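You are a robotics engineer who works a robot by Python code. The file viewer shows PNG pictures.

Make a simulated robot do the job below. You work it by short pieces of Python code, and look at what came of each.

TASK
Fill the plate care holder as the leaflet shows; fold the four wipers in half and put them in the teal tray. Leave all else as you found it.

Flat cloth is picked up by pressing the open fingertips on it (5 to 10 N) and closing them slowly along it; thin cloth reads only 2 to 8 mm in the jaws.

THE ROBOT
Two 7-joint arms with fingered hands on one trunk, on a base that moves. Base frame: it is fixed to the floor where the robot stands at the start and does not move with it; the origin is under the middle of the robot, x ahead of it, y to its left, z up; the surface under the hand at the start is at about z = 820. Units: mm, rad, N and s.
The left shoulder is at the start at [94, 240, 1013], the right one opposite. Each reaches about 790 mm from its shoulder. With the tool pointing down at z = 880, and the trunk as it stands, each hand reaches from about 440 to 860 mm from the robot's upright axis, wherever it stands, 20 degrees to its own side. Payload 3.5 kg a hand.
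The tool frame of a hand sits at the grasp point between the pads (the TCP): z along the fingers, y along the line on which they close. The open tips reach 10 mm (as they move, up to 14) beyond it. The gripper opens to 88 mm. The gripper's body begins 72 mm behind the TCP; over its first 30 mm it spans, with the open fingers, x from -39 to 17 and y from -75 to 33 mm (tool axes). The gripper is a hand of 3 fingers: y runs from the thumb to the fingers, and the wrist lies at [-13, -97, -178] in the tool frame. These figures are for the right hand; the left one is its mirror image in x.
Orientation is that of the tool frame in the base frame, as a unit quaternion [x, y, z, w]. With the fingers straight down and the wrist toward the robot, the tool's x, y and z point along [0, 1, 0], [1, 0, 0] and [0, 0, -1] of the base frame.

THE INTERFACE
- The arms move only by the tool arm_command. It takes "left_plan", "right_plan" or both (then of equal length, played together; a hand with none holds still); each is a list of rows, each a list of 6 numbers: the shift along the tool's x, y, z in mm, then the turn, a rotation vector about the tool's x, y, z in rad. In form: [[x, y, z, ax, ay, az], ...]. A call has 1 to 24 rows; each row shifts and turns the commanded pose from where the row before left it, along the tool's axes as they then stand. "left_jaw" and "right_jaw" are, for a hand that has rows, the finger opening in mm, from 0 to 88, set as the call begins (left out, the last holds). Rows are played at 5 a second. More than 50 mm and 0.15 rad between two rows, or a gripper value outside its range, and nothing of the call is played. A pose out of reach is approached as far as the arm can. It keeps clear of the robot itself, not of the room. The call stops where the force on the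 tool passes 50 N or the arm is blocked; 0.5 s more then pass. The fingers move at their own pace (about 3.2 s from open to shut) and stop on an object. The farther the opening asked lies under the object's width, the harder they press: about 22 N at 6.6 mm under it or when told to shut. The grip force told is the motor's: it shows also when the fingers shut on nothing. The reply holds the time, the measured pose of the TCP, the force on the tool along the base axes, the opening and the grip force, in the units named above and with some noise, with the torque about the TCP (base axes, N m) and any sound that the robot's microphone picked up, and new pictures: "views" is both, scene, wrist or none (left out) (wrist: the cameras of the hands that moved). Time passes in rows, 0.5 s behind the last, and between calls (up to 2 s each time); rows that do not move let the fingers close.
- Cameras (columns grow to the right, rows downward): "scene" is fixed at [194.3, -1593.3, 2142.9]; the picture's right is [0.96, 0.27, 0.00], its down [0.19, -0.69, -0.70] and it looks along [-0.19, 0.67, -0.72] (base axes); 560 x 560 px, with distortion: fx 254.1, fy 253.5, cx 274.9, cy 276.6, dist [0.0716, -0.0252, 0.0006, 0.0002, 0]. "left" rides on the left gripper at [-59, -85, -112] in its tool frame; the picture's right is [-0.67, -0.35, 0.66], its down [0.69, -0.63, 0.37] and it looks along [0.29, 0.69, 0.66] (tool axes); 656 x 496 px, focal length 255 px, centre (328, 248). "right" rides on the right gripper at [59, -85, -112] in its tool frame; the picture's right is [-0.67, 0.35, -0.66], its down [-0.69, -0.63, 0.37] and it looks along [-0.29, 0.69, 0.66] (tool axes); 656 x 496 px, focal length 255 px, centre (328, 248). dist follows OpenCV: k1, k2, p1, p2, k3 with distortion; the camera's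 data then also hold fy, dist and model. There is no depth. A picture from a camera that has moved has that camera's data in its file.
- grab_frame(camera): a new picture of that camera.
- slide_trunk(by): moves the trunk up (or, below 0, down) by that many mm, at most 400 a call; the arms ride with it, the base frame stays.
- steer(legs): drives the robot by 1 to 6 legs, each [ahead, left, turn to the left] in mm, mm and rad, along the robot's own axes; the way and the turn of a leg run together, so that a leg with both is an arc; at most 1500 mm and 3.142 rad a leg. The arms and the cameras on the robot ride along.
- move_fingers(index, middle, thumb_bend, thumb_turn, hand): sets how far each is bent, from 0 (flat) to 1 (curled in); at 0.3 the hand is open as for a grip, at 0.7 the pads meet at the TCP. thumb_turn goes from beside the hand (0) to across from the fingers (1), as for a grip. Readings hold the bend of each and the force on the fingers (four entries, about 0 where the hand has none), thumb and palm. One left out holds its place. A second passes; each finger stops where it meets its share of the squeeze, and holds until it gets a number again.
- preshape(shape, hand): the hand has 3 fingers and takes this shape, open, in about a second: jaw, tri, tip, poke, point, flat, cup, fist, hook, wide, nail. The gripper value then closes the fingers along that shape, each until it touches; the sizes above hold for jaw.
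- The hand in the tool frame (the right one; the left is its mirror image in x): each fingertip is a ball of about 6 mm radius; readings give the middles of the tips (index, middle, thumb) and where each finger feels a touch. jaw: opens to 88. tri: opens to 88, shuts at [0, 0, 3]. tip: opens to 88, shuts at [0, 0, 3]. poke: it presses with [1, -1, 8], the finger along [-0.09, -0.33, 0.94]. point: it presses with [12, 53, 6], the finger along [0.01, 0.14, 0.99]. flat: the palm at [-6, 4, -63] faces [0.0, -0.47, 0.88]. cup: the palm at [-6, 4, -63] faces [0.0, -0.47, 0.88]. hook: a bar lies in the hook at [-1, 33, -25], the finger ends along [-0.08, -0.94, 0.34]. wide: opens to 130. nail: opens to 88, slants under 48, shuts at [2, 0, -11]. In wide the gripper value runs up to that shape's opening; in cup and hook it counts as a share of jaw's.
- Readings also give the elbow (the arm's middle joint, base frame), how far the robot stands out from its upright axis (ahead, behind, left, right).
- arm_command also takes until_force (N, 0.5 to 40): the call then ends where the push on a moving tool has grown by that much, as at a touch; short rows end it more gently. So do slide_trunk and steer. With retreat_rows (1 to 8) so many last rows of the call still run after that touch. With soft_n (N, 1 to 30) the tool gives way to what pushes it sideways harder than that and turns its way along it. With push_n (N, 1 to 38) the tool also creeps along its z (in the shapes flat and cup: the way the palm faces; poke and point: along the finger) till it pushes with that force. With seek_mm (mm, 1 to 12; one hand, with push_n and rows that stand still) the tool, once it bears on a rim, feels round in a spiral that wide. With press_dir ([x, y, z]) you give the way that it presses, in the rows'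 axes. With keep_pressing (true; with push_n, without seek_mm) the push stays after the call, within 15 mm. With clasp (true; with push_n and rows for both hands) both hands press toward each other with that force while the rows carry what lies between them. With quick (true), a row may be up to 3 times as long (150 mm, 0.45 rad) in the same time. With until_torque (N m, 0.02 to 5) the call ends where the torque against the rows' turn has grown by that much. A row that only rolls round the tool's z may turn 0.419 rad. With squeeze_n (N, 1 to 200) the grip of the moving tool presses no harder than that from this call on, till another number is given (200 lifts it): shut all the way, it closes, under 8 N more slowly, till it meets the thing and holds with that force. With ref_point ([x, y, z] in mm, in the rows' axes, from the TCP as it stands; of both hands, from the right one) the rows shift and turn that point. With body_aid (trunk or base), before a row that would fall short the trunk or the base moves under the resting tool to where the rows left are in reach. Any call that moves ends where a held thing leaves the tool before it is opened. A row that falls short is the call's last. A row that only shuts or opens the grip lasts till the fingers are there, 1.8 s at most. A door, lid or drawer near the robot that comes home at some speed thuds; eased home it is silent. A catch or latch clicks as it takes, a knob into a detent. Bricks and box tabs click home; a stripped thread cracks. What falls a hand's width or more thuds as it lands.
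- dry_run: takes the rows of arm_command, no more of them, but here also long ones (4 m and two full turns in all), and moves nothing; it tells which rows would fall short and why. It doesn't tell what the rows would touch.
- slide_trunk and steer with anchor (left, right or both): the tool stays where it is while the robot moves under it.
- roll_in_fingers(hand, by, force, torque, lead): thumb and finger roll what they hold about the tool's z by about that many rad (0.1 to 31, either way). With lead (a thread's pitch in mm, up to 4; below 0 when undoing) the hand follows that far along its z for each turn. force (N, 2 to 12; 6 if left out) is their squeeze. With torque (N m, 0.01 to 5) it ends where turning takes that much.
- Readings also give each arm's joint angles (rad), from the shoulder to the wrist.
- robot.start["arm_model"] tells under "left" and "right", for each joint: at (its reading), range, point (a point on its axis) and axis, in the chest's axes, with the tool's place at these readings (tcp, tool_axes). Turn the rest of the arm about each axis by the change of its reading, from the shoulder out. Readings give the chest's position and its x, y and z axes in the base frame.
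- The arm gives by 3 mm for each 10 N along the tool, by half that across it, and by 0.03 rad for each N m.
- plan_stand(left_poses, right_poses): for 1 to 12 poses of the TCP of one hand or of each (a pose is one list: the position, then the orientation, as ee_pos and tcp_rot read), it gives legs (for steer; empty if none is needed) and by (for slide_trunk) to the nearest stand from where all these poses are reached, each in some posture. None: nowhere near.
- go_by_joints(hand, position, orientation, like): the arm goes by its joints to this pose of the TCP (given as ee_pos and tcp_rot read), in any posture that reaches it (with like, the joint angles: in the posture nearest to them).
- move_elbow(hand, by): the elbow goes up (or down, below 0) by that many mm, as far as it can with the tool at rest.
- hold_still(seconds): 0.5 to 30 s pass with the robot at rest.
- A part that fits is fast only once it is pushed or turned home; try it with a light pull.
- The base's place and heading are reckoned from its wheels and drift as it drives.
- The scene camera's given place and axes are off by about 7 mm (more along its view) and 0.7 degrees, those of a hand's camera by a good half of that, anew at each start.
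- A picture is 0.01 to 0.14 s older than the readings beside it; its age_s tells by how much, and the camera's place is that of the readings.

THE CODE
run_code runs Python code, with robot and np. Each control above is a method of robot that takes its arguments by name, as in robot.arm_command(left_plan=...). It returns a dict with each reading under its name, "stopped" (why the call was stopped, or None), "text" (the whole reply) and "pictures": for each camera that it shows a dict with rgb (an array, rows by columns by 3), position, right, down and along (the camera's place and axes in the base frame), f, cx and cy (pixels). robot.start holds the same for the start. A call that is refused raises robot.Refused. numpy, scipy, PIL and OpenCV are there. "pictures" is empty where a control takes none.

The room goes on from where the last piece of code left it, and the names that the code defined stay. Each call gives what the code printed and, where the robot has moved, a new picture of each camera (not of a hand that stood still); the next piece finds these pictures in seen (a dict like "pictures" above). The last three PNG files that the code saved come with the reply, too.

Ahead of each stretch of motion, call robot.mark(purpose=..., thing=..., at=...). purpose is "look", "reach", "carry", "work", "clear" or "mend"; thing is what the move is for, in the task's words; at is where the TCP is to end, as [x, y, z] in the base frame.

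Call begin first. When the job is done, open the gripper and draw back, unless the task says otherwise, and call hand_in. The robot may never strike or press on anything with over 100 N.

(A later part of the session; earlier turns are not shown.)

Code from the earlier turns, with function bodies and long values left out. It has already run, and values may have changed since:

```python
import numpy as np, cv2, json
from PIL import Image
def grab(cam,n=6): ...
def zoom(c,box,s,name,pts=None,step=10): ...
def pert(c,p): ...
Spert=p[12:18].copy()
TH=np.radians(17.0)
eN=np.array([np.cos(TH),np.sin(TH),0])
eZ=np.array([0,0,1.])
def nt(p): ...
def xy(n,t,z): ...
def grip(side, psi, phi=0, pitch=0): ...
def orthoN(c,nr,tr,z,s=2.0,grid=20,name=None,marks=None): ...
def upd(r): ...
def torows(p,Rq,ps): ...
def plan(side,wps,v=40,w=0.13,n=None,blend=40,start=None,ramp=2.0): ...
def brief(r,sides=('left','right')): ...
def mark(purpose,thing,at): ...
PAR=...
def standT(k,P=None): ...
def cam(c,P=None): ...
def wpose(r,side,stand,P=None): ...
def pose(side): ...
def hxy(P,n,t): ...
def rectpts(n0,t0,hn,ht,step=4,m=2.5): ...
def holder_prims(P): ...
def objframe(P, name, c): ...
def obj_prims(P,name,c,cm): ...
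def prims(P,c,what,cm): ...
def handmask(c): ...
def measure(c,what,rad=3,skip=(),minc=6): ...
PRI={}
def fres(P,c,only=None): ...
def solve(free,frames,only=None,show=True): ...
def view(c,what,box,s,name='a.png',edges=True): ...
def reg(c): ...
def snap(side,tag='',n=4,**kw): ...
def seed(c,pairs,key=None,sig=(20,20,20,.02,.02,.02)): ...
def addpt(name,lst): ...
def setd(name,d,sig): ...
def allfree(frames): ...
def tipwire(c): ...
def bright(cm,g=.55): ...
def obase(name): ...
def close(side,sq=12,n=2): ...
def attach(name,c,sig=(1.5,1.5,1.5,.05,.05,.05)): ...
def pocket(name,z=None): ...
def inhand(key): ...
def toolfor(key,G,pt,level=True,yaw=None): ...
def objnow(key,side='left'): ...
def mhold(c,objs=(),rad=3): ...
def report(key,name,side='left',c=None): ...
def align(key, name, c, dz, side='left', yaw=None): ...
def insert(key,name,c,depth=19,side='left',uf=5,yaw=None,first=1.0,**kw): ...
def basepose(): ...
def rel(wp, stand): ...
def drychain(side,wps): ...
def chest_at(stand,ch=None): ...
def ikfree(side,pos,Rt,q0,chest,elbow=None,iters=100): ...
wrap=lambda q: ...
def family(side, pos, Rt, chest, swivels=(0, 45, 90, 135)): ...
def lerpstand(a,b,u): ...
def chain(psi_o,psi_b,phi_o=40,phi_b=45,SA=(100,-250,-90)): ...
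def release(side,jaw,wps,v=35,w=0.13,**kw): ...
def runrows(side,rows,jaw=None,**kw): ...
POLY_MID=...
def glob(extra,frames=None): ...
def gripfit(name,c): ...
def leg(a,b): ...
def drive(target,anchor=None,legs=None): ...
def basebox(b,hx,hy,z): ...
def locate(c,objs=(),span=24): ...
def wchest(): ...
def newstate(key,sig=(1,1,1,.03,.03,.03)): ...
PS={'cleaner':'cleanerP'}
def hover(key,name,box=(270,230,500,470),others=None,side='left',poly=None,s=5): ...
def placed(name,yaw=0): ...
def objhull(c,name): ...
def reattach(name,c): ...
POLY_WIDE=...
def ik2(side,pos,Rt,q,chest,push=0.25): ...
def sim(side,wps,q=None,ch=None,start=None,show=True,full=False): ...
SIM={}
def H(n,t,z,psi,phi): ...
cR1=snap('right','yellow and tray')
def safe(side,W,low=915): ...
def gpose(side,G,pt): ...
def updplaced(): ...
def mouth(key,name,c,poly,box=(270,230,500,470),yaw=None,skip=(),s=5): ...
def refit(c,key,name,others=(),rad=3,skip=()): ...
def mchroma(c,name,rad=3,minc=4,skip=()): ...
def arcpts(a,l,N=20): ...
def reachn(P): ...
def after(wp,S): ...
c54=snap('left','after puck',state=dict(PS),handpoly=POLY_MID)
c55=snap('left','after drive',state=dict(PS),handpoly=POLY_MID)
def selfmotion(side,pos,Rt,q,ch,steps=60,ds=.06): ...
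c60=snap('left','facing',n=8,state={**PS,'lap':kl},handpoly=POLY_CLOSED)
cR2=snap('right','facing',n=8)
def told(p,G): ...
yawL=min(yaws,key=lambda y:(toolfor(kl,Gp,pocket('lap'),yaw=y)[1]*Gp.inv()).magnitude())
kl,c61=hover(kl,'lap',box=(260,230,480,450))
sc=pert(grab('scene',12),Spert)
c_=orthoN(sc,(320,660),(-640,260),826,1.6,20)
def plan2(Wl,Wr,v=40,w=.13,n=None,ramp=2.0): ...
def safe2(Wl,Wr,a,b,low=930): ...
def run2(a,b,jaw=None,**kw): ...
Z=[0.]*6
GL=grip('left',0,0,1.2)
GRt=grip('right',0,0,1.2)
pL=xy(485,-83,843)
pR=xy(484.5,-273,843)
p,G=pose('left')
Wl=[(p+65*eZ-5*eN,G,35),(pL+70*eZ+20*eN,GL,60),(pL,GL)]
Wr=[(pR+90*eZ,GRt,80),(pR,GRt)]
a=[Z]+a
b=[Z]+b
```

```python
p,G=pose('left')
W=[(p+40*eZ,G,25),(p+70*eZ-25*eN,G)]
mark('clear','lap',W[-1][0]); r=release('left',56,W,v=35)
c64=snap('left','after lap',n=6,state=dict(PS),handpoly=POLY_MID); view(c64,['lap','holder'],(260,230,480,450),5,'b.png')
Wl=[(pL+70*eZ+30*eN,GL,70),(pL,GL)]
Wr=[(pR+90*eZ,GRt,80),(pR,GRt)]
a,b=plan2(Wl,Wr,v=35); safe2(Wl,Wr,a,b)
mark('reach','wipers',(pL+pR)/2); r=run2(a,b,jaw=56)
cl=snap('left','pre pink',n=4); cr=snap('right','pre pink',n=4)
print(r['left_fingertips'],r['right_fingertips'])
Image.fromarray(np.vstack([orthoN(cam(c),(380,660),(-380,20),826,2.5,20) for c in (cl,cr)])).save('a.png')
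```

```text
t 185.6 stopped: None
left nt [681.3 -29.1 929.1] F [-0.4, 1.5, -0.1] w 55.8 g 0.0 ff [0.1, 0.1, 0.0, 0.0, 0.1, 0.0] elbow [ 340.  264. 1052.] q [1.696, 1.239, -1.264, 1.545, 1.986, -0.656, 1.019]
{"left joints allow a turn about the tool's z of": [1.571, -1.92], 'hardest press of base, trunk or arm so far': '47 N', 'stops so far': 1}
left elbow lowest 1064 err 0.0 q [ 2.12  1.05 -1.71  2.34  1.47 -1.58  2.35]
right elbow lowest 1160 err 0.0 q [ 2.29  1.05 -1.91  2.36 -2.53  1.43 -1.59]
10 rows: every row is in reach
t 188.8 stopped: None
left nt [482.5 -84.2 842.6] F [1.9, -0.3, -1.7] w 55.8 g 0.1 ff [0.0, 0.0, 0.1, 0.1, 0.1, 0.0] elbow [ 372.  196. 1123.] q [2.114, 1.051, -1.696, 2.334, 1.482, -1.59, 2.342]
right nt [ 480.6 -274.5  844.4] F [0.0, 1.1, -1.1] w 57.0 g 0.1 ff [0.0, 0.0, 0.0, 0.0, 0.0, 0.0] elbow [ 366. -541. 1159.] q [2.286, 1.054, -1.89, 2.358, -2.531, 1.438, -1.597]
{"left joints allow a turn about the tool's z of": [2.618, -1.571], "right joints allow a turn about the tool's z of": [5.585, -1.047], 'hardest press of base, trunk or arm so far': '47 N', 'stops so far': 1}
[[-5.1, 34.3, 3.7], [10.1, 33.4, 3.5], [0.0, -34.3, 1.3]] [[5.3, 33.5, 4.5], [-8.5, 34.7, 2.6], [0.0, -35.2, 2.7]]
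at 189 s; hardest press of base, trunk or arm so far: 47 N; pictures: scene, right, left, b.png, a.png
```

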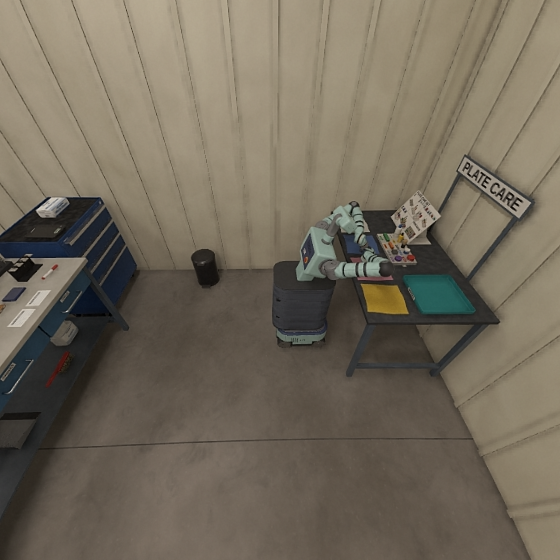

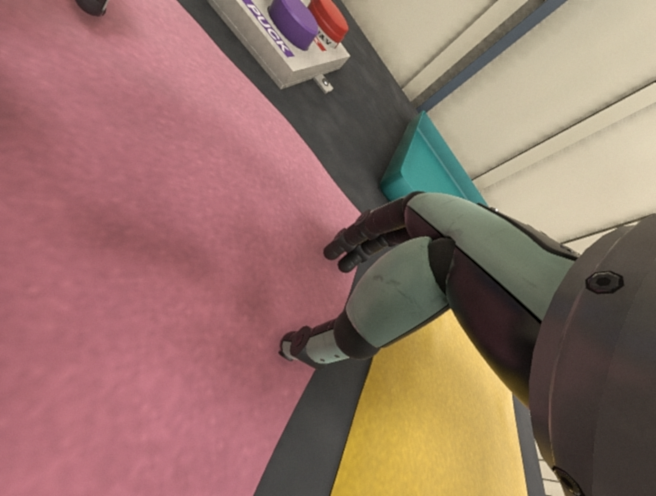

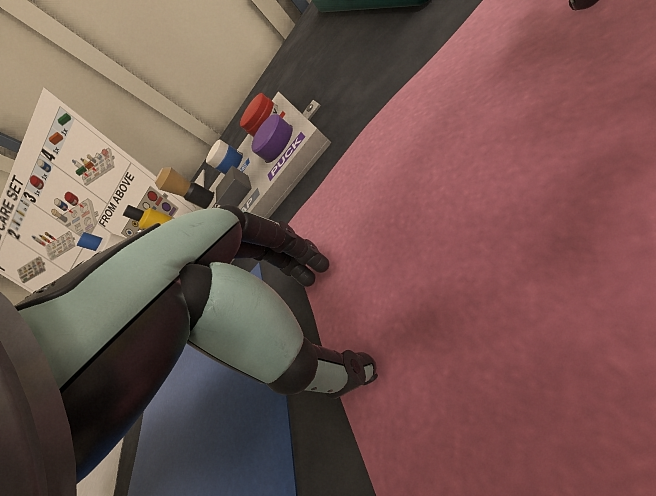

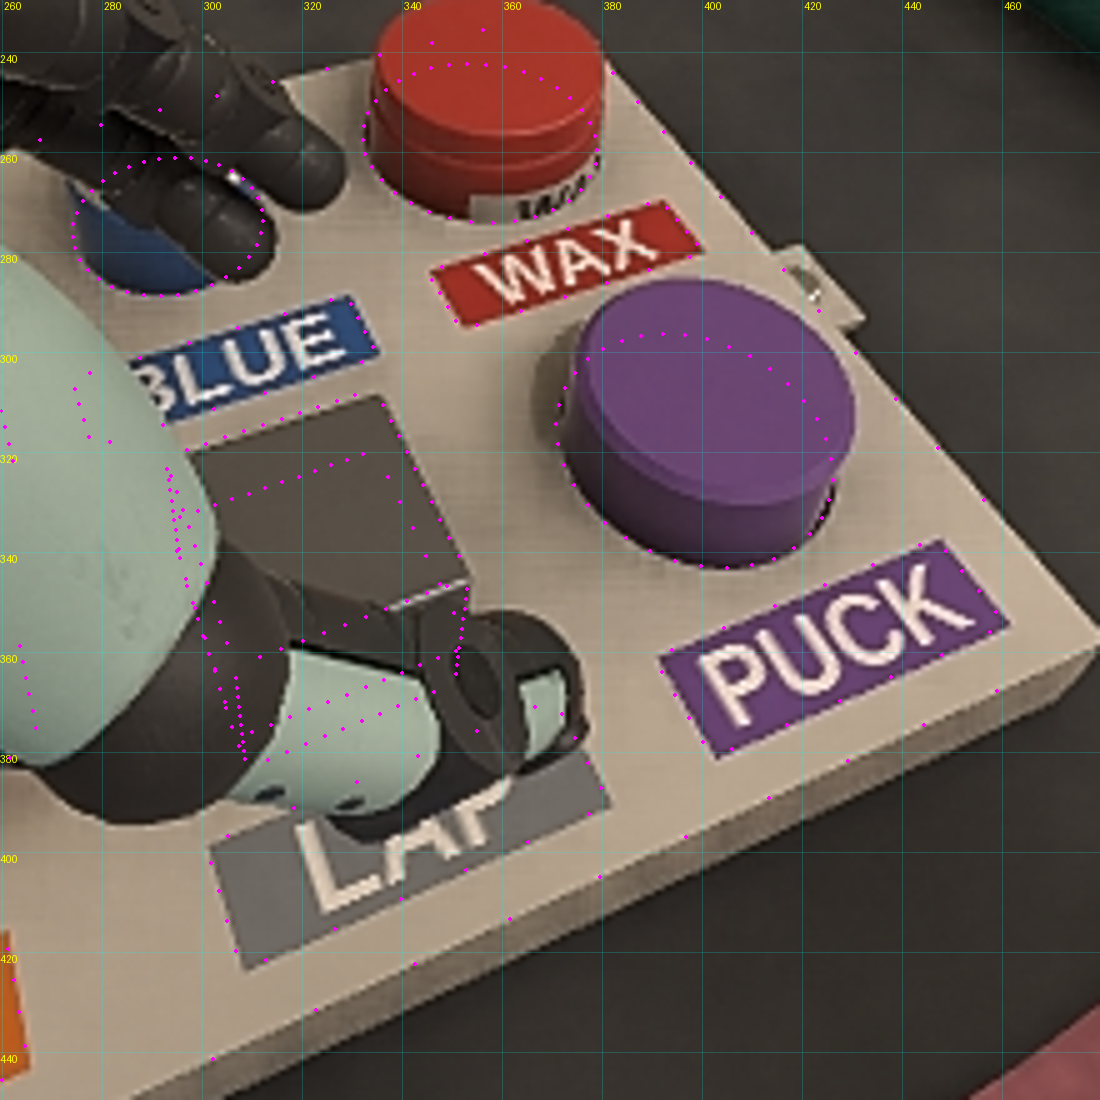

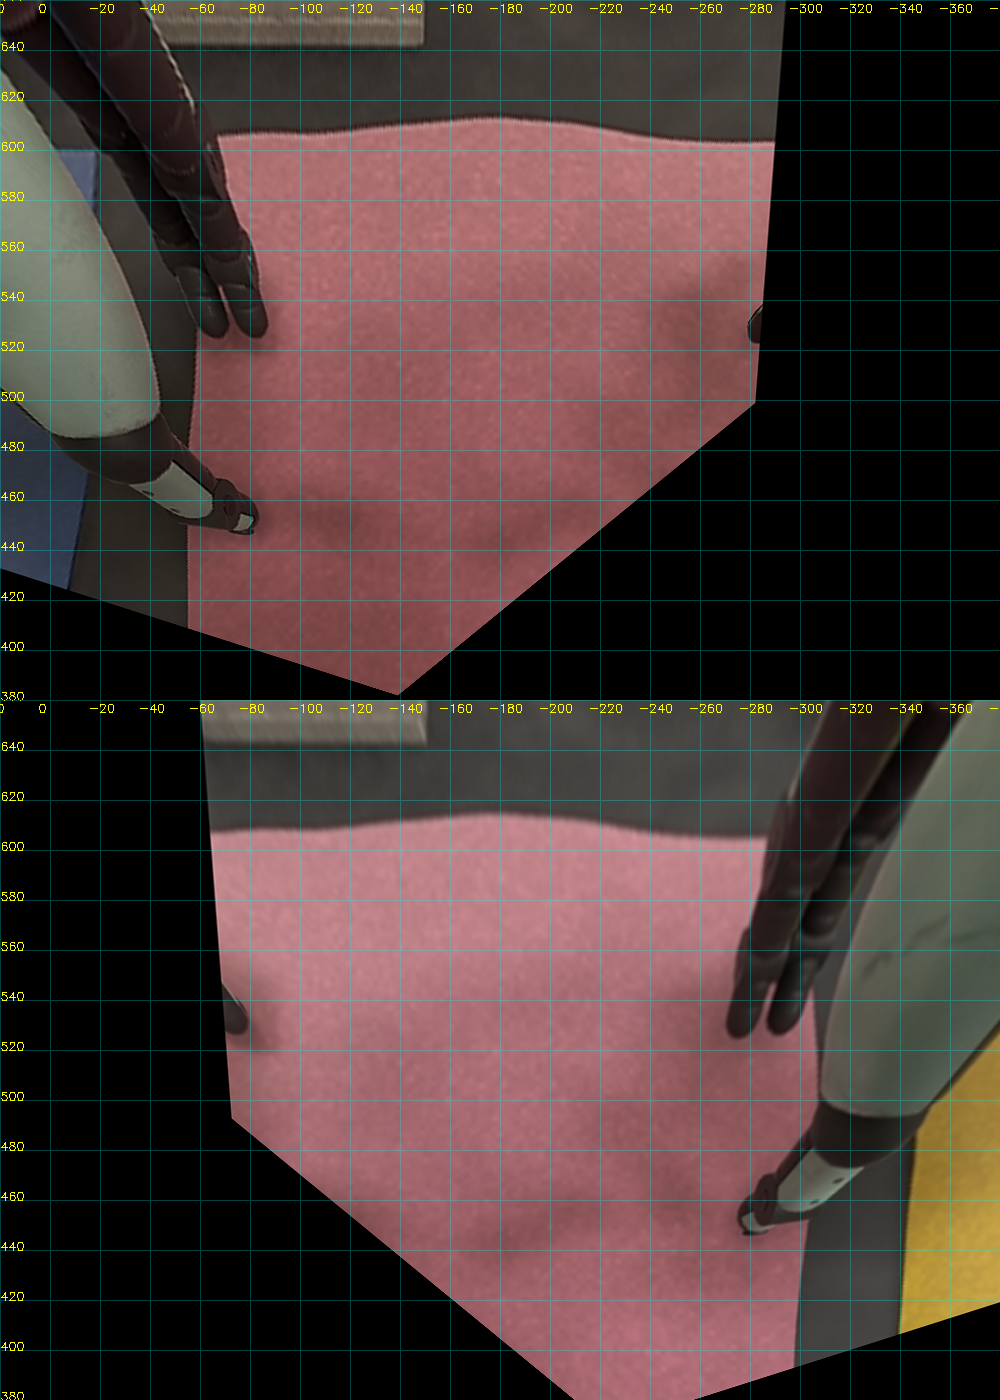

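```python
for s in ('left','right'): print(nt(pose(s)[0]))
a=[[0,-.7,3,0,0,0]]+[Z]*5; b=[[0,-2.5,4,0,0,0]]+[Z]*5
mark('work','wipers',(pL+pR)/2-8*eZ)
r=run2(a,b,push_n=7)
print(r['left_fingertips'],r['right_fingertips'])
```

```text
[485.139 -83.582 842.698]
[ 483.342 -273.867  844.455]
t 190.5 stopped: None
left nt [482.6 -83.8 830.7] F [2.4, 0.2, 11.1] w 58.3 g 0.9 ff [0.1, 0.0, 0.1, 0.0, 0.0, 0.1] elbow [ 375.  195. 1114.] q [2.08, 1.038, -1.707, 2.323, 1.443, -1.583, 2.347]
right nt [ 478.2 -274.2  830.5] F [1.1, 1.4, 8.6] w 56.6 g 0.0 ff [0.0, 0.0, 0.0, 0.1, 0.0, 0.0] elbow [ 372. -537. 1151.] q [2.251, 1.033, -1.904, 2.354, -2.576, 1.436, -1.567]
{'left_mean force': [1.78, -0.13, 4.47], 'right_mean force': [0.73, 1.09, 3.8], "left joints allow a turn about the tool's z of": [2.793, -0.524], "right joints allow a turn about the tool's z of": [5.411, -1.047], 'hardest press of base, trunk or arm so far': '47 N', 'stops so far': 1}
[[-5.1, 34.3, 3.7], [9.5, 35.3, 3.0], [-0.2, -35.6, 3.2]] [[5.3, 33.5, 4.5], [-8.5, 34.7, 2.6], [-0.4, -34.8, 2.1]]
at 191 s; hardest press of base, trunk or arm so far: 47 N; pictures: scene, right, left
```

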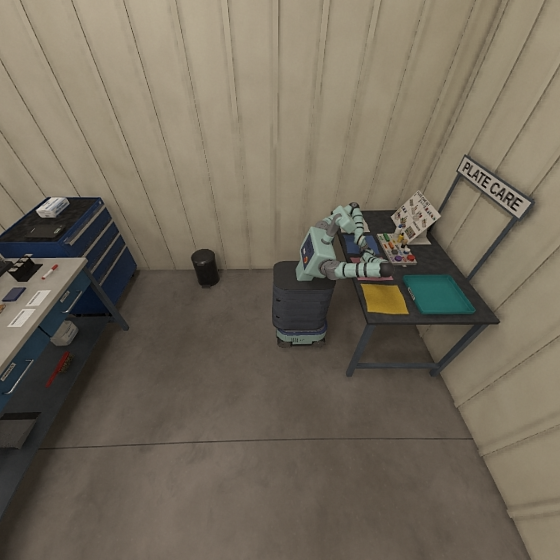

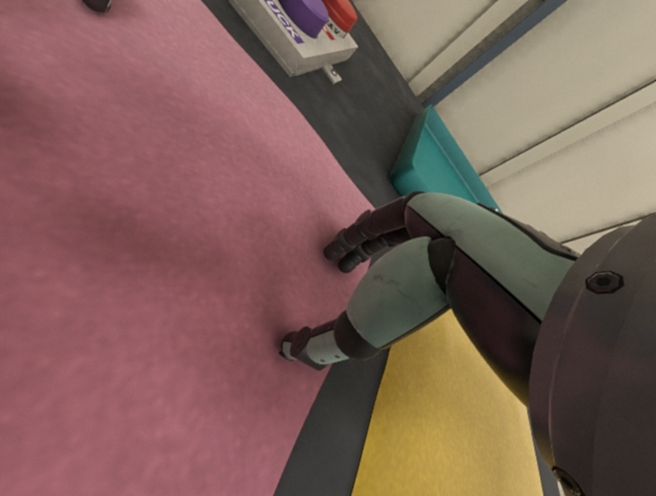

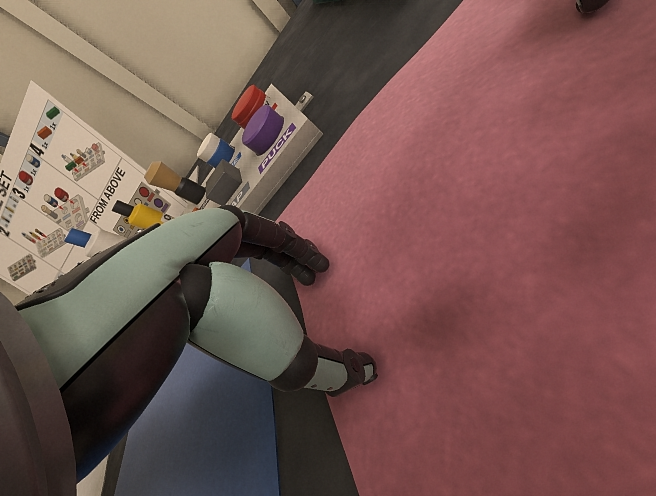

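```python
r=run2([Z]*6,[Z]*6,jaw=0,push_n=7,squeeze_n=20)
print(r['left_fingertips'],r['right_fingertips'])
cl=snap('left','pinch pink',n=4); cr=snap('right','pinch pink',n=4)
Image.fromarray(np.vstack([orthoN(cam(c),(380,660),(-380,20),826,2.5,20) for c in (cl,cr)])).save('a.png')
```

```text
t 194.3 stopped: None
left nt [483.1 -82.7 829.9] F [1.5, 2.2, 7.6] w 7.7 g 19.3 ff [0.1, 0.0, 0.1, 0.0, 0.0, 0.1] elbow [ 376.  196. 1114.] q [2.077, 1.038, -1.709, 2.33, 1.429, -1.592, 2.361]
right nt [ 478.1 -273.6  829.9] F [0.7, 1.0, 8.4] w 1.2 g 19.3 ff [0.1, 0.0, 0.0, 0.0, 0.0, 0.1] elbow [ 372. -537. 1151.] q [2.25, 1.033, -1.906, 2.36, -2.585, 1.442, -1.56]
{'left_mean force': [1.73, 2.27, 7.44], 'right_mean force': [0.74, 0.88, 6.45], "left joints allow a turn about the tool's z of": [2.793, -0.524], "right joints allow a turn about the tool's z of": [5.411, -1.047], 'hardest press of base, trunk or arm so far': '47 N', 'stops so far': 1}
[[-6.5, 10.4, 3.3], [9.1, 7.0, 3.1], [-3.0, -2.3, -0.3]] [[5.4, -2.8, 1.7], [-9.1, -1.3, 1.0], [0.7, -11.5, 1.1]]
at 194 s; hardest press of base, trunk or arm so far: 47 N; pictures: scene, right, left, a.png
```

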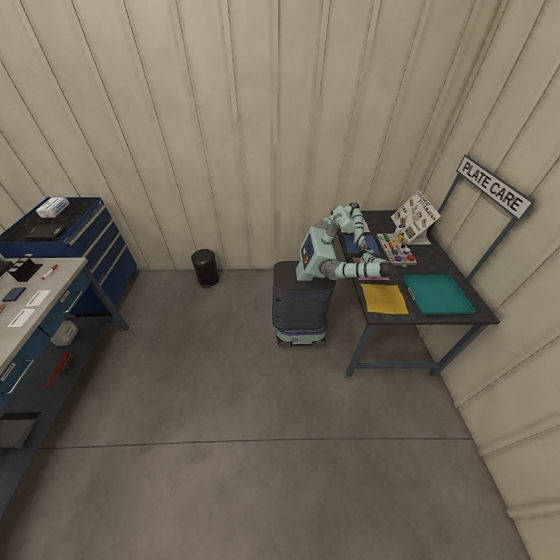

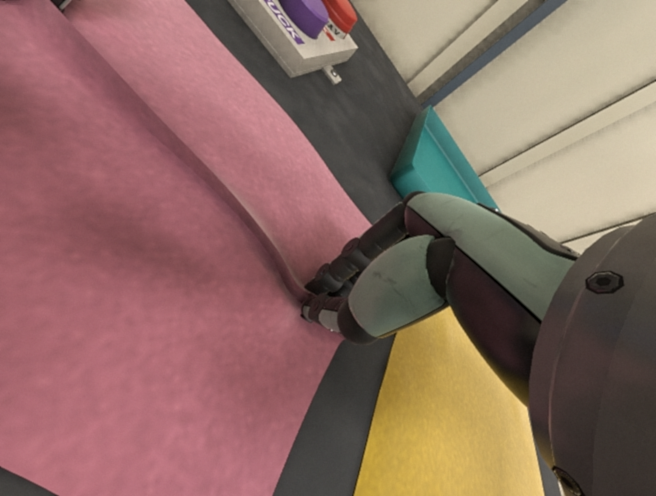

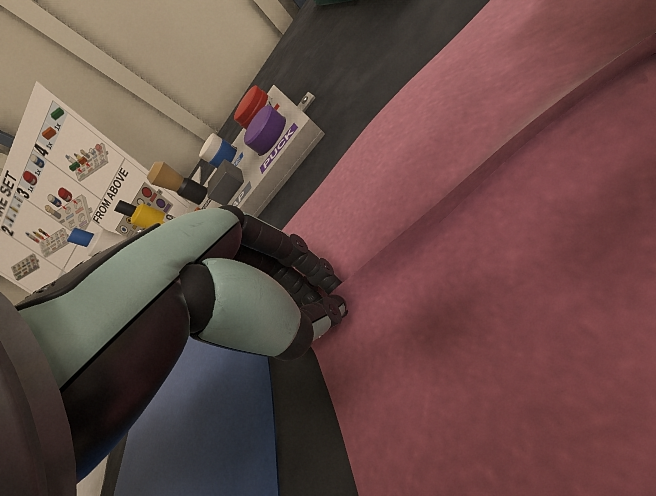

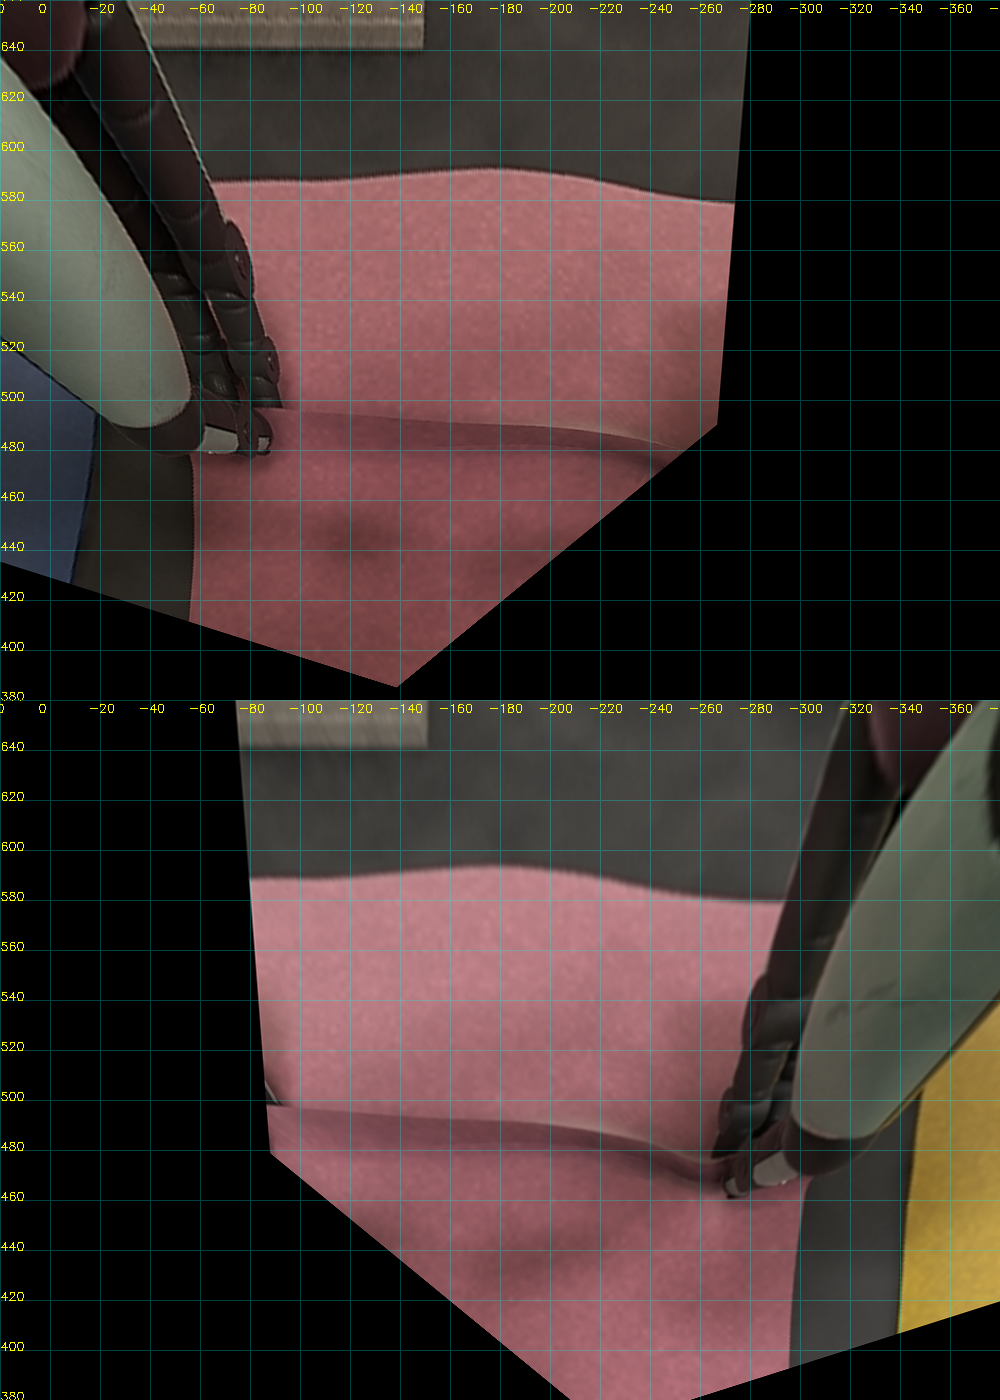

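```python
Image.fromarray(orthoN(cam(cr),(340,660),(-380,20),826,2.5,20)).save('b.png')
pl_,Gl_=pose('left'); pr_,Gr_=pose('right')
Wl=[(xy(483,-82,990),GL)]; Wr=[(xy(492,-274,990),GRt)]
a,b=plan2(Wl,Wr,v=22,ramp=3); safe2(Wl,Wr,a,b)
mark('work','wipers',xy(487,-178,990)); r=run2(a,b)
print(r['left_fingertips'],r['right_fingertips'])
cl=snap('left','hang pink',n=4); cr=snap('right','hang pink',n=4)
sc=grab('scene',8); zoom(sc,(330,220,450,330),8,'a.png',step=0)
```

```text
left elbow lowest 1126 err 0.0 q [ 2.42  1.18 -1.55  2.22  1.97 -1.66  2.08]
right elbow lowest 1161 err 0.0 q [ 2.58  1.19 -1.76  2.2  -2.07  1.51 -2.01]
11 rows: every row is in reach
t 197.5 stopped: None
left nt [480.6 -84.6 986.5] F [1.5, -1.1, -0.9] w 1.9 g 19.9 ff [0.1, 0.1, 0.0, 0.0, 0.0, 0.0] elbow [ 323.  208. 1194.] q [2.417, 1.171, -1.548, 2.218, 1.969, -1.67, 2.093]
right nt [ 489.7 -275.5  986.9] F [-0.6, 2.3, -1.9] w 0.2 g 19.6 ff [0.0, 0.0, 0.1, 0.1, 0.0, 0.0] elbow [ 312. -561. 1216.] q [2.56, 1.189, -1.737, 2.211, -2.101, 1.527, -2.007]
{"left joints allow a turn about the tool's z of": [2.094, -1.396], "right joints allow a turn about the tool's z of": [5.236, -0.873], 'hardest press of base, trunk or arm so far': '47 N', 'stops so far': 1}
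[[-11.4, 6.3, 3.3], [10.0, 5.5, 2.0], [-4.2, -1.1, 0.2]] [[5.0, -0.3, 2.0], [-8.9, -0.3, -0.4], [0.0, -11.2, 1.0]]
at 198 s; hardest press of base, trunk or arm so far: 47 N; pictures: scene, right, left, b.png, a.png
```

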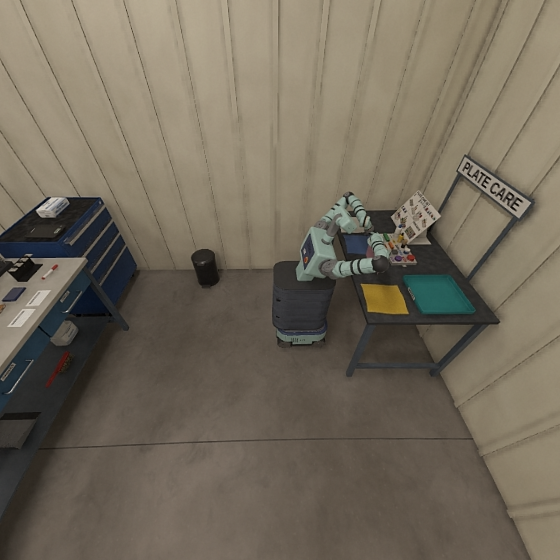

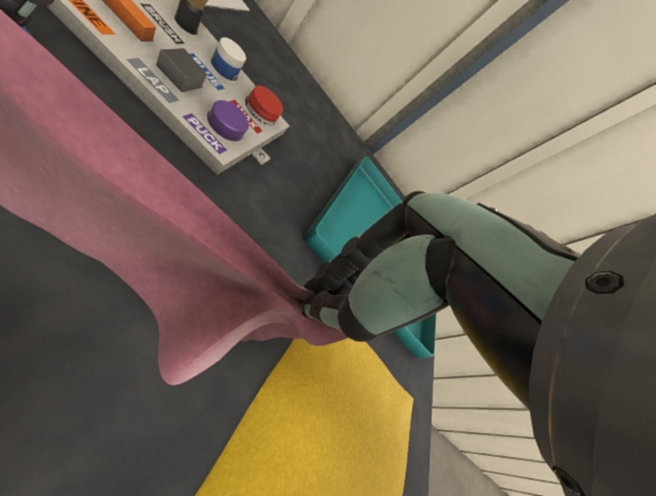

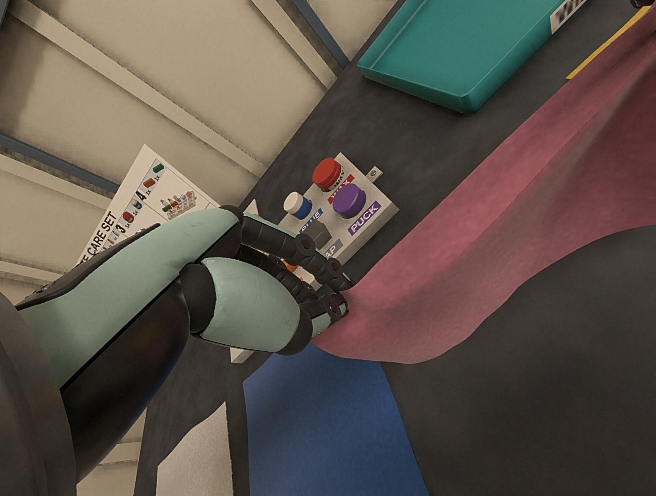

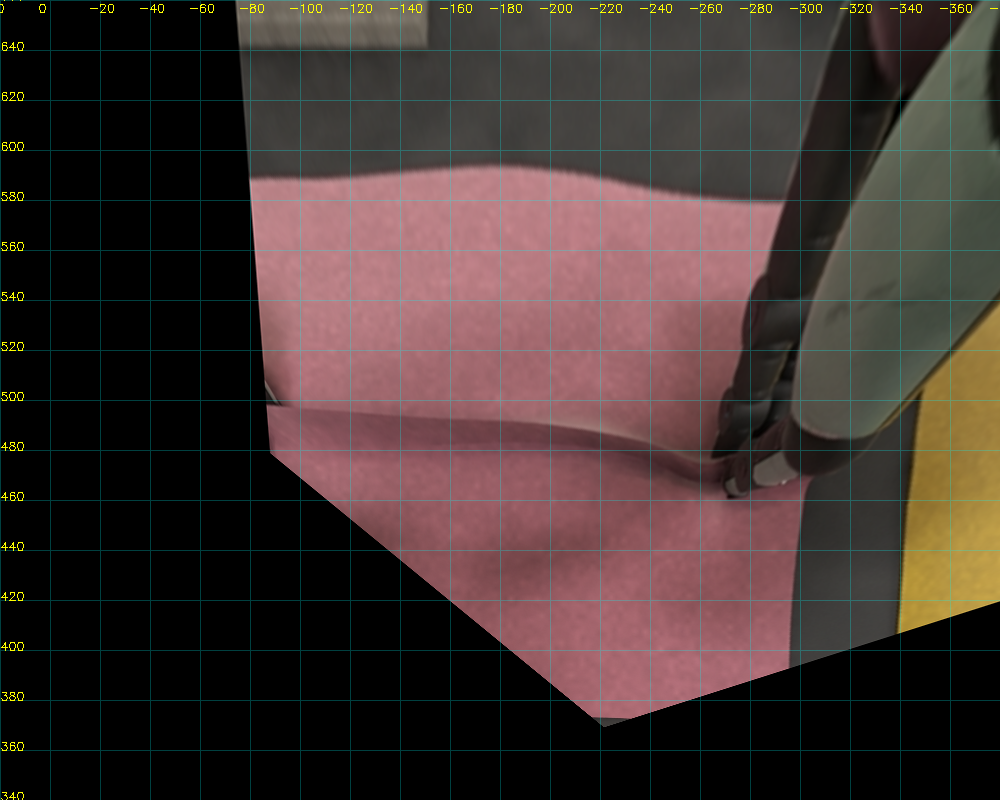

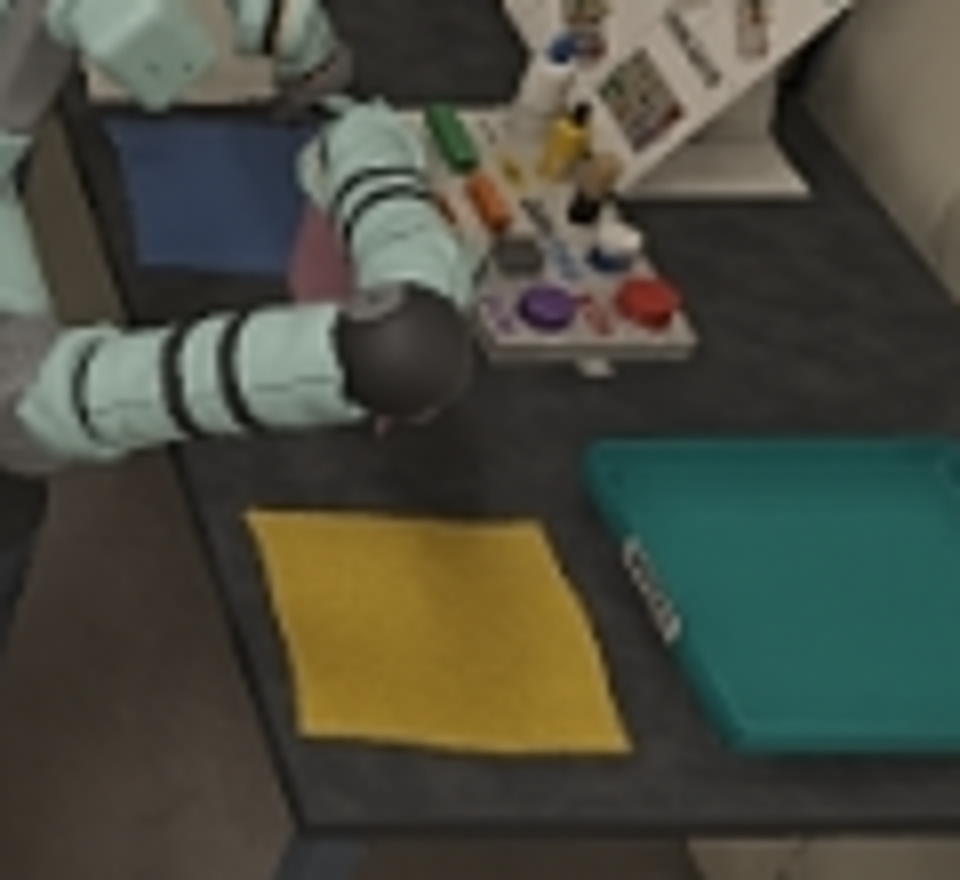

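```python
def ray(cm,u,v):
    d=cm['along']+cm['right']*(u-cm['cx'])/cm['f']+cm['down']*(v-cm['cy'])/cm['f']; return cm['position'],d/np.linalg.norm(d)
def oncyl(cm,uv,n0,z0,rad):
    o,d=ray(cm,*uv); o=nt(o); d=nt(d); a=d[0]**2+d[2]**2; b=2*(d[0]*(o[0]-n0)+d[2]*(o[2]-z0)); c=(o[0]-n0)**2+(o[2]-z0)**2-rad**2
    D=b*b-4*a*c
    return None if D<0 else (o+d*(-b+np.sqrt(D))/(2*a)).round()
print(nt(pose('left')[0]),nt(pose('right')[0]))
for uv in [(310,342),(360,358),(420,363),(470,335),(520,285),(590,243),(650,226)]: print('L near',uv,oncyl(cam(cl),uv,487,983,105))
for uv in [(2,210),(70,247),(130,285),(158,330),(170,383),(240,342),(290,338),(330,345)]: print('R near',uv,oncyl(cam(cr),uv,487,983,105))
for uv in [(360,280),(450,200),(550,105),(640,20)]: print('L far',uv,oncyl(cam(cl),uv,487,983,105))
for uv in [(290,275),(200,195),(110,110),(30,35)]: print('R far',uv,oncyl(cam(cr),uv,487,983,105))
Image.fromarray(np.vstack([cv2.resize(bright(c['rgb']) if False else c['rgb'],None,fx=2,fy=2,interpolation=cv2.INTER_CUBIC) for c in (cl,cr)])).save('a.png')
```

```text
[483.231 -83.978 986.597] [ 492.426 -274.904  986.956]
L near (310, 342) [540.  14. 892.]
L near (360, 358) [498. -26. 879.]
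L near (420, 363) [464. -74. 881.]
L near (470, 335) [ 459. -118.  882.]
L near (520, 285) [ 466. -167.  880.]
L near (590, 243) [ 461. -212.  881.]
L near (650, 226) [ 449. -234.  885.]
R near (2, 210) [ 457. -117.  882.]
R near (70, 247) [ 462. -153.  881.]
R near (130, 285) [ 465. -194.  880.]
R near (158, 330) [ 452. -228.  884.]
R near (170, 383) [ 429. -256.  895.]
R near (240, 342) [ 481. -284.  878.]
R near (290, 338) [ 511. -324.  881.]
R near (330, 345) [ 530. -366.  887.]
L far (360, 280) [549. -74. 899.]
L far (450, 200) [ 547. -182.  897.]
L far (550, 105) [ 548. -278.  897.]
L far (640, 20) [ 548. -346.  898.]
R far (290, 275) [ 552. -283.  900.]
R far (200, 195) [ 550. -175.  899.]
R far (110, 110) [550. -88. 899.]
R far (30, 35) [550. -25. 899.]
at 198 s; hardest press of base, trunk or arm so far: 47 N; pictures: a.png
```

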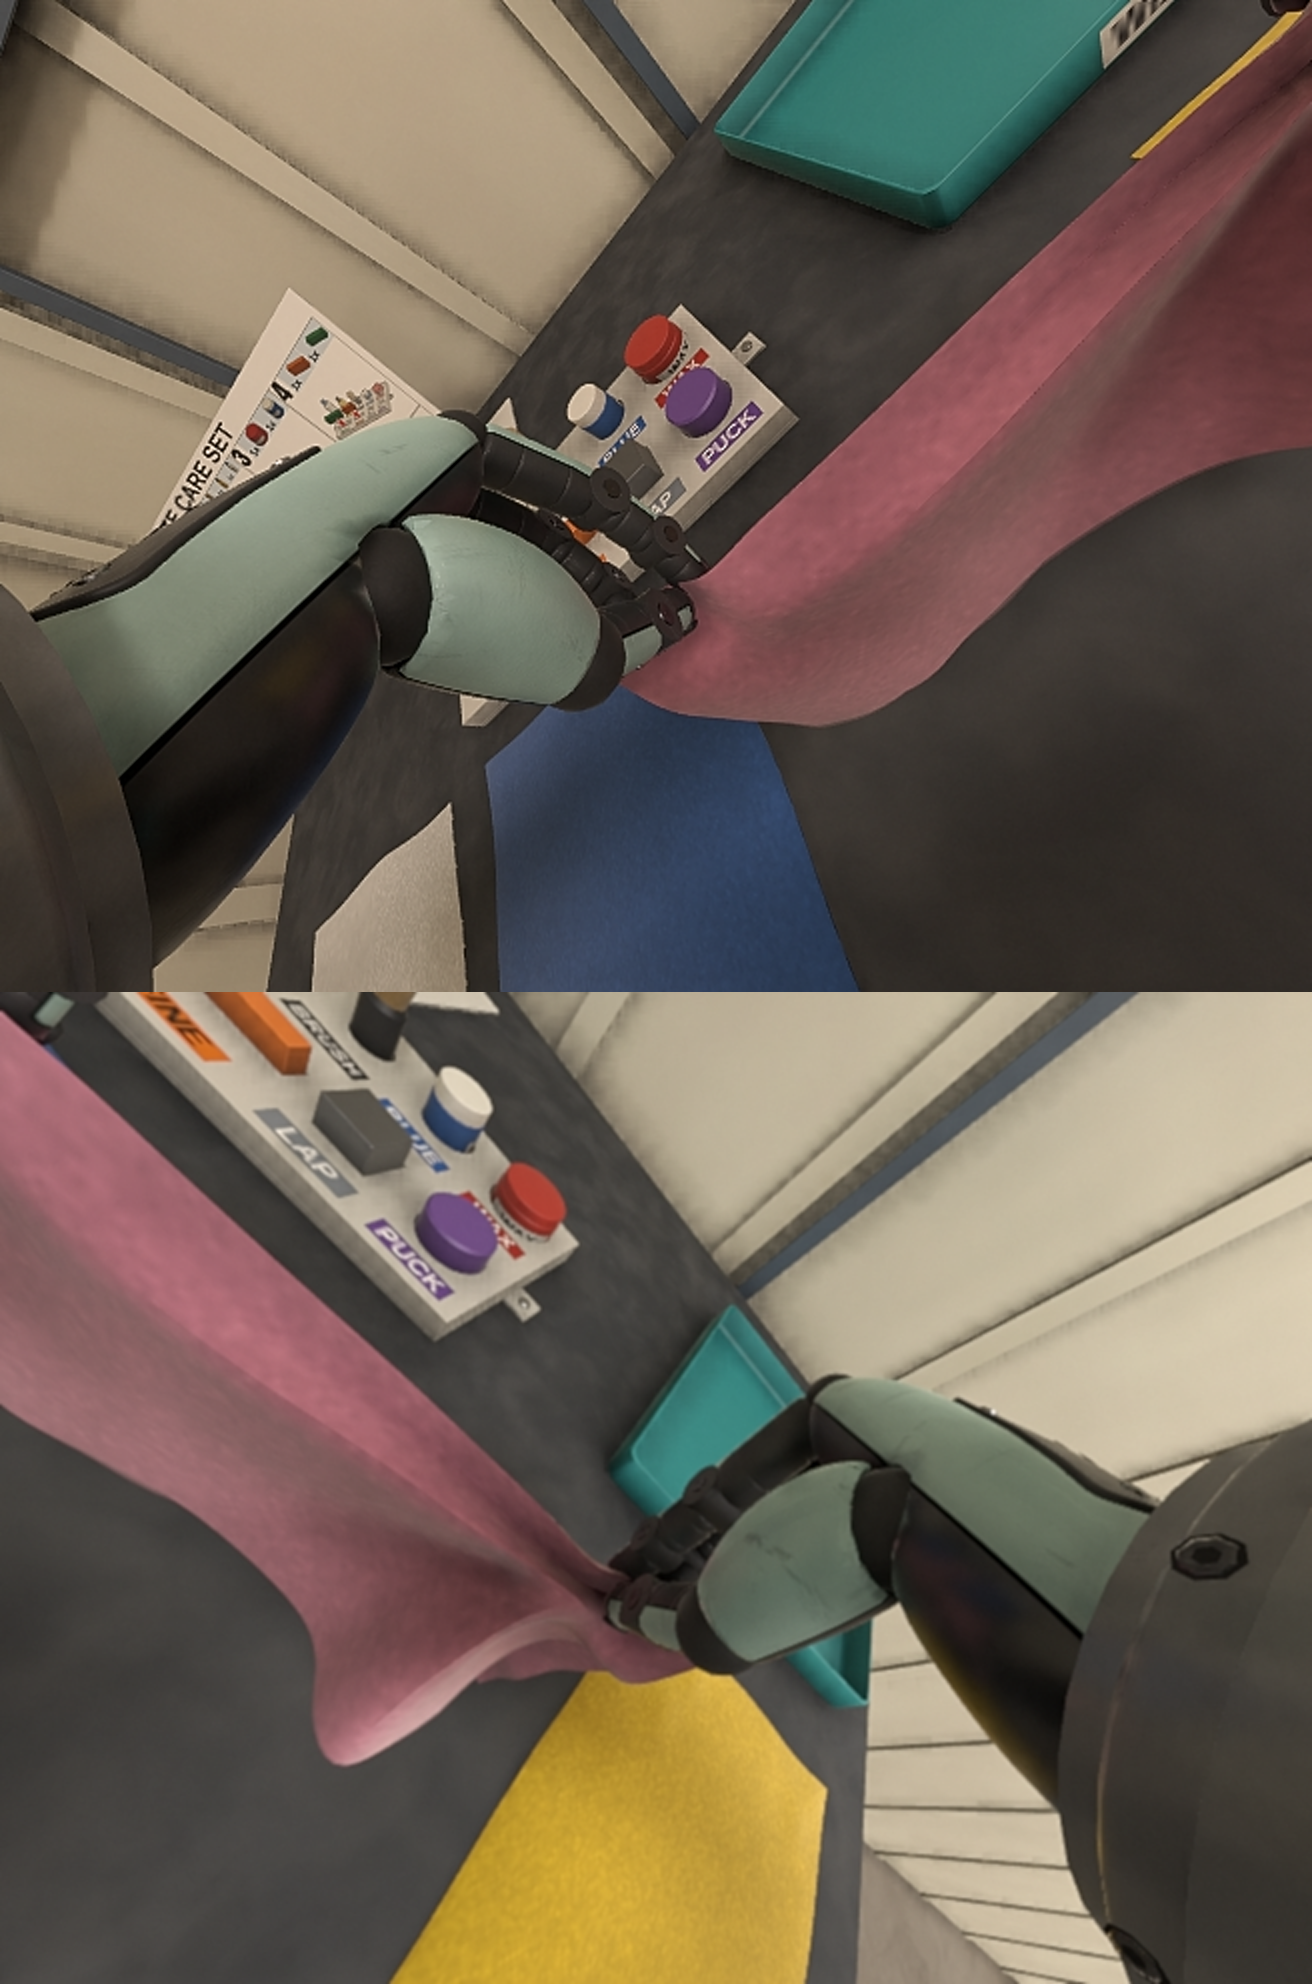

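```python
ims=[orthoN(cam(c),(660,1020),(-640,-260),856,2,20) for c in (c60,c61,c55,cR1 if 'side' in cR1 else c54)]
Image.fromarray(np.vstack([np.hstack(ims[:2]),np.hstack(ims[2:])])).save('a.png')
S2=(56,-448,0)
for n_ in (880,900,930,960,990):
    for pit in (25,):
        out=[]
        wl=rel((xy(n_,-353,945),grip('left',0,0,pit)),S2); p,G=pose('left')
        print(n_,pit,robot.dry_run(left_plan=torows(p,G,[wl]))['text'].split('\nleft fing')[0])
```

```text
880 25 every row is in reach
900 25 every row is in reach
930 25 left hand would fall short: row 1 (row 1: the arm is stretched; short by 8.0 mm and 0.0 rad; the last pose is in reach with the trunk moved by -50.0 mm; with body_aid the robot looks for a place from which the rows are in reach)
960 25 left hand would fall short: row 1 (row 1: the arm is stretched; short by 43.0 mm and 0.035 rad; no clear posture reaches the last pose from here; it does with the base 100.0 mm ahead and 0.0 to the left; with body_aid the robot looks for a place from which the rows are in reach)
990 25 left hand would fall short: row 1 (row 1: the arm is stretched; short by 78.0 mm and 0.07 rad; no clear posture reaches the last pose from here; it does with the base 200.0 mm ahead and 0.0 to the left; with body_aid the robot looks for a place from which the rows are in reach)
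at 199 s; hardest press of base, trunk or arm so far: 47 N; pictures: scene, a.png
```

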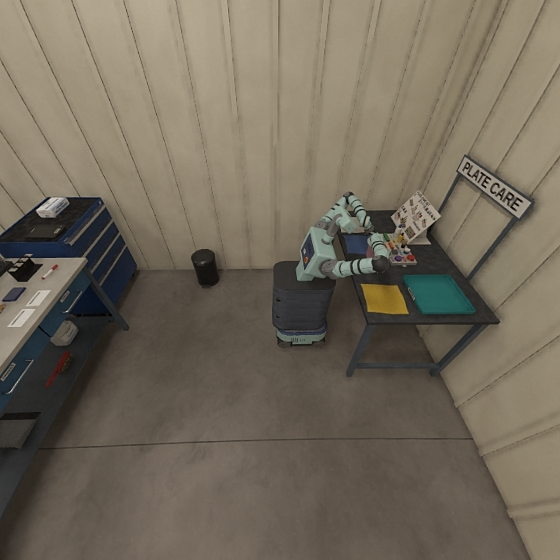

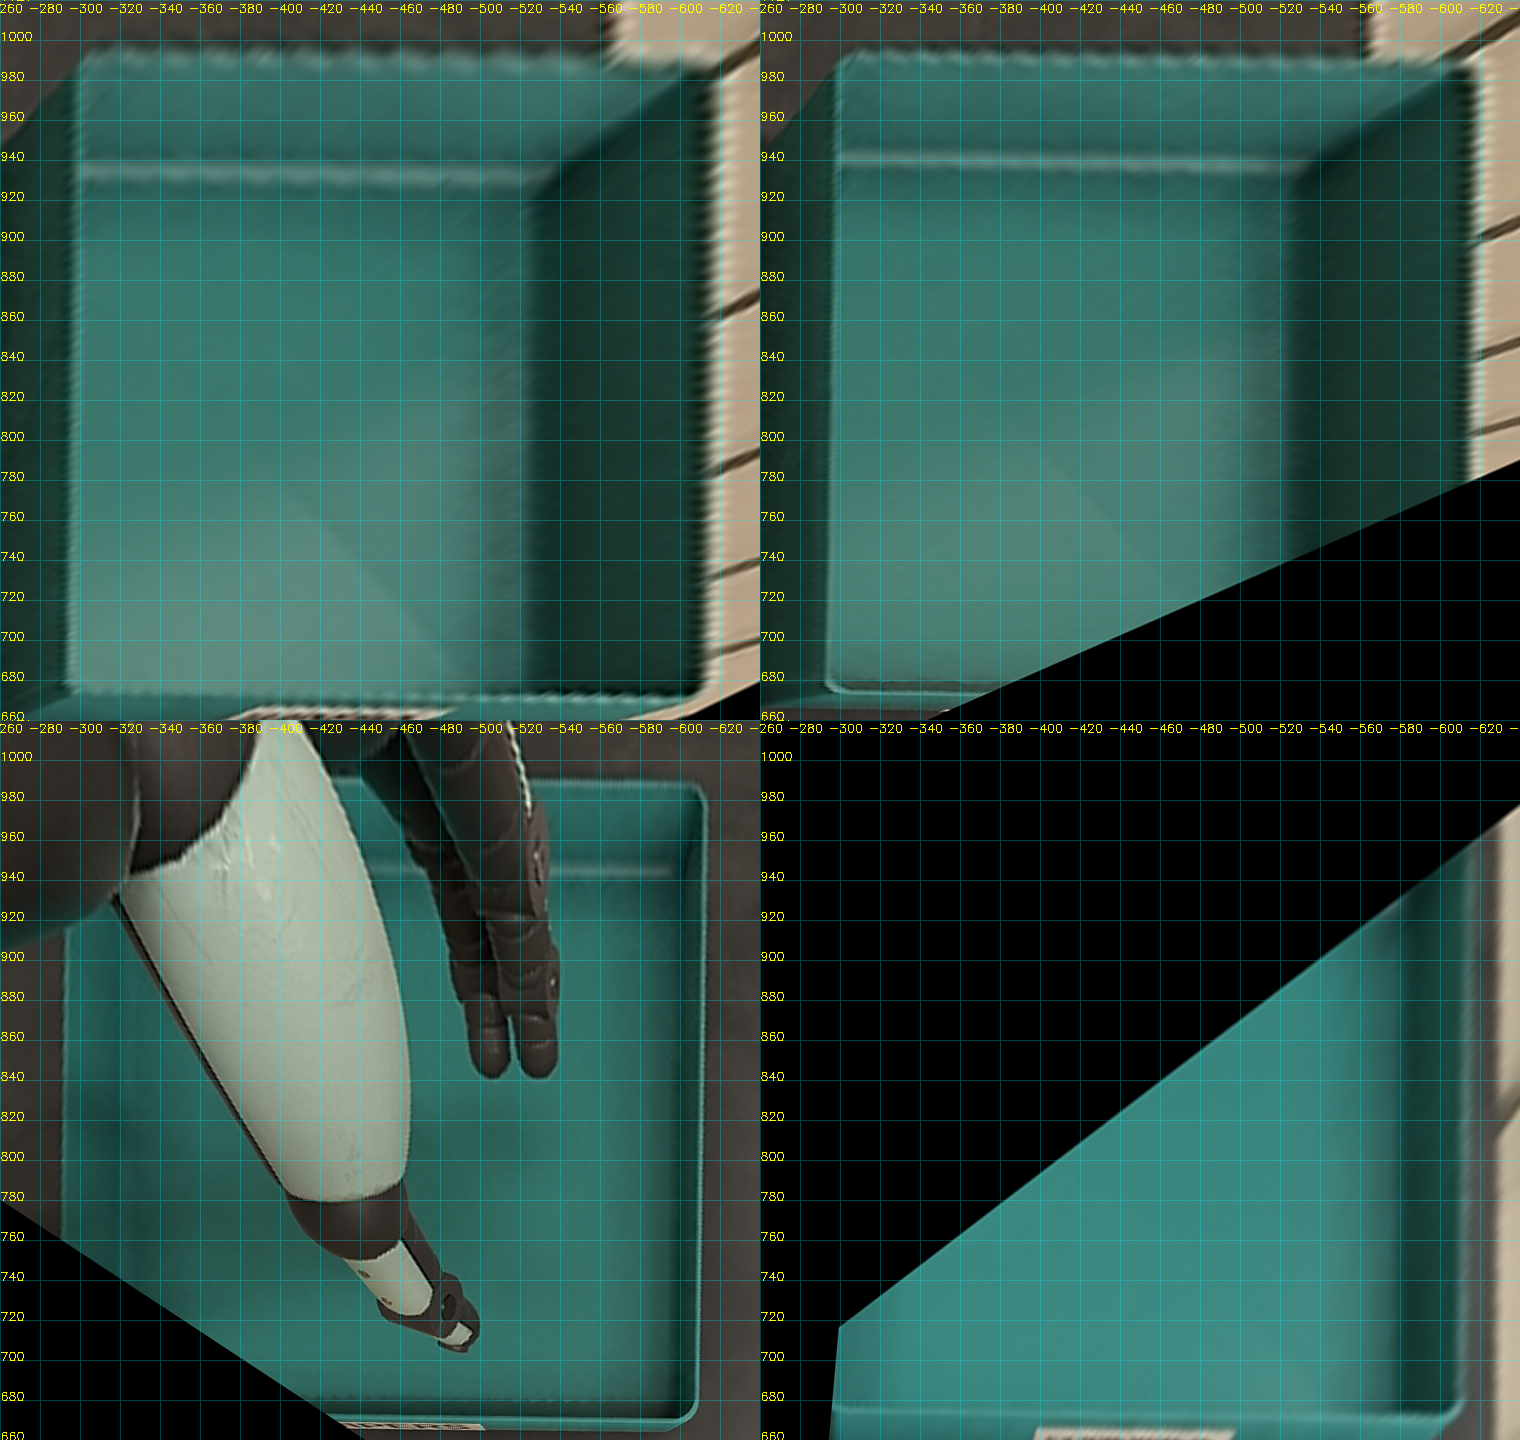

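```python
ST_TRAY=(57,-453,0)
mark('carry','wipers',xy(544,-453,987))
r=drive(ST_TRAY)
cl=snap('left','tray pink',n=4); cr=snap('right','tray pink',n=4)
ims=[orthoN(cam(c),(640,1020),(-660,-240),856,2,20) for c in (cl,cr)]
Image.fromarray(np.hstack(ims)).save('a.png')
print(nt(pose('left')[0]),nt(pose('right')[0]))
```

```text
legs [[  55.65 -274.42   -0.01]]
t 200.9 stopped: None
left nt [ 537.3 -361.3  986.8] F [1.2, -0.8, -1.6] w 1.9 g 20.2 ff [0.0, 0.0, 0.0, 0.1, 0.0, 0.0] elbow [ 381.  -66. 1194.] q [2.417, 1.171, -1.548, 2.217, 1.97, -1.67, 2.093]
right nt [ 544.8 -551.9  986.5] F [-1.5, 2.4, 0.0] w 0.2 g 20.1 ff [0.1, 0.0, 0.0, 0.0, 0.0, 0.1] elbow [ 365. -835. 1215.] q [2.559, 1.189, -1.735, 2.211, -2.1, 1.525, -2.005]
{'hardest press of base, trunk or arm so far': '47 N', 'stops so far': 1}
base [  55.583 -449.495    0.022] [530.0, 260.0, 450.0, 460.0] [249.3, -397.1, 1015.8] [-106.0, 349.0]
[ 540.038 -360.665  986.844] [ 547.549 -551.285  986.503]
at 201 s; hardest press of base, trunk or arm so far: 47 N; pictures: scene, right, left, a.png
```

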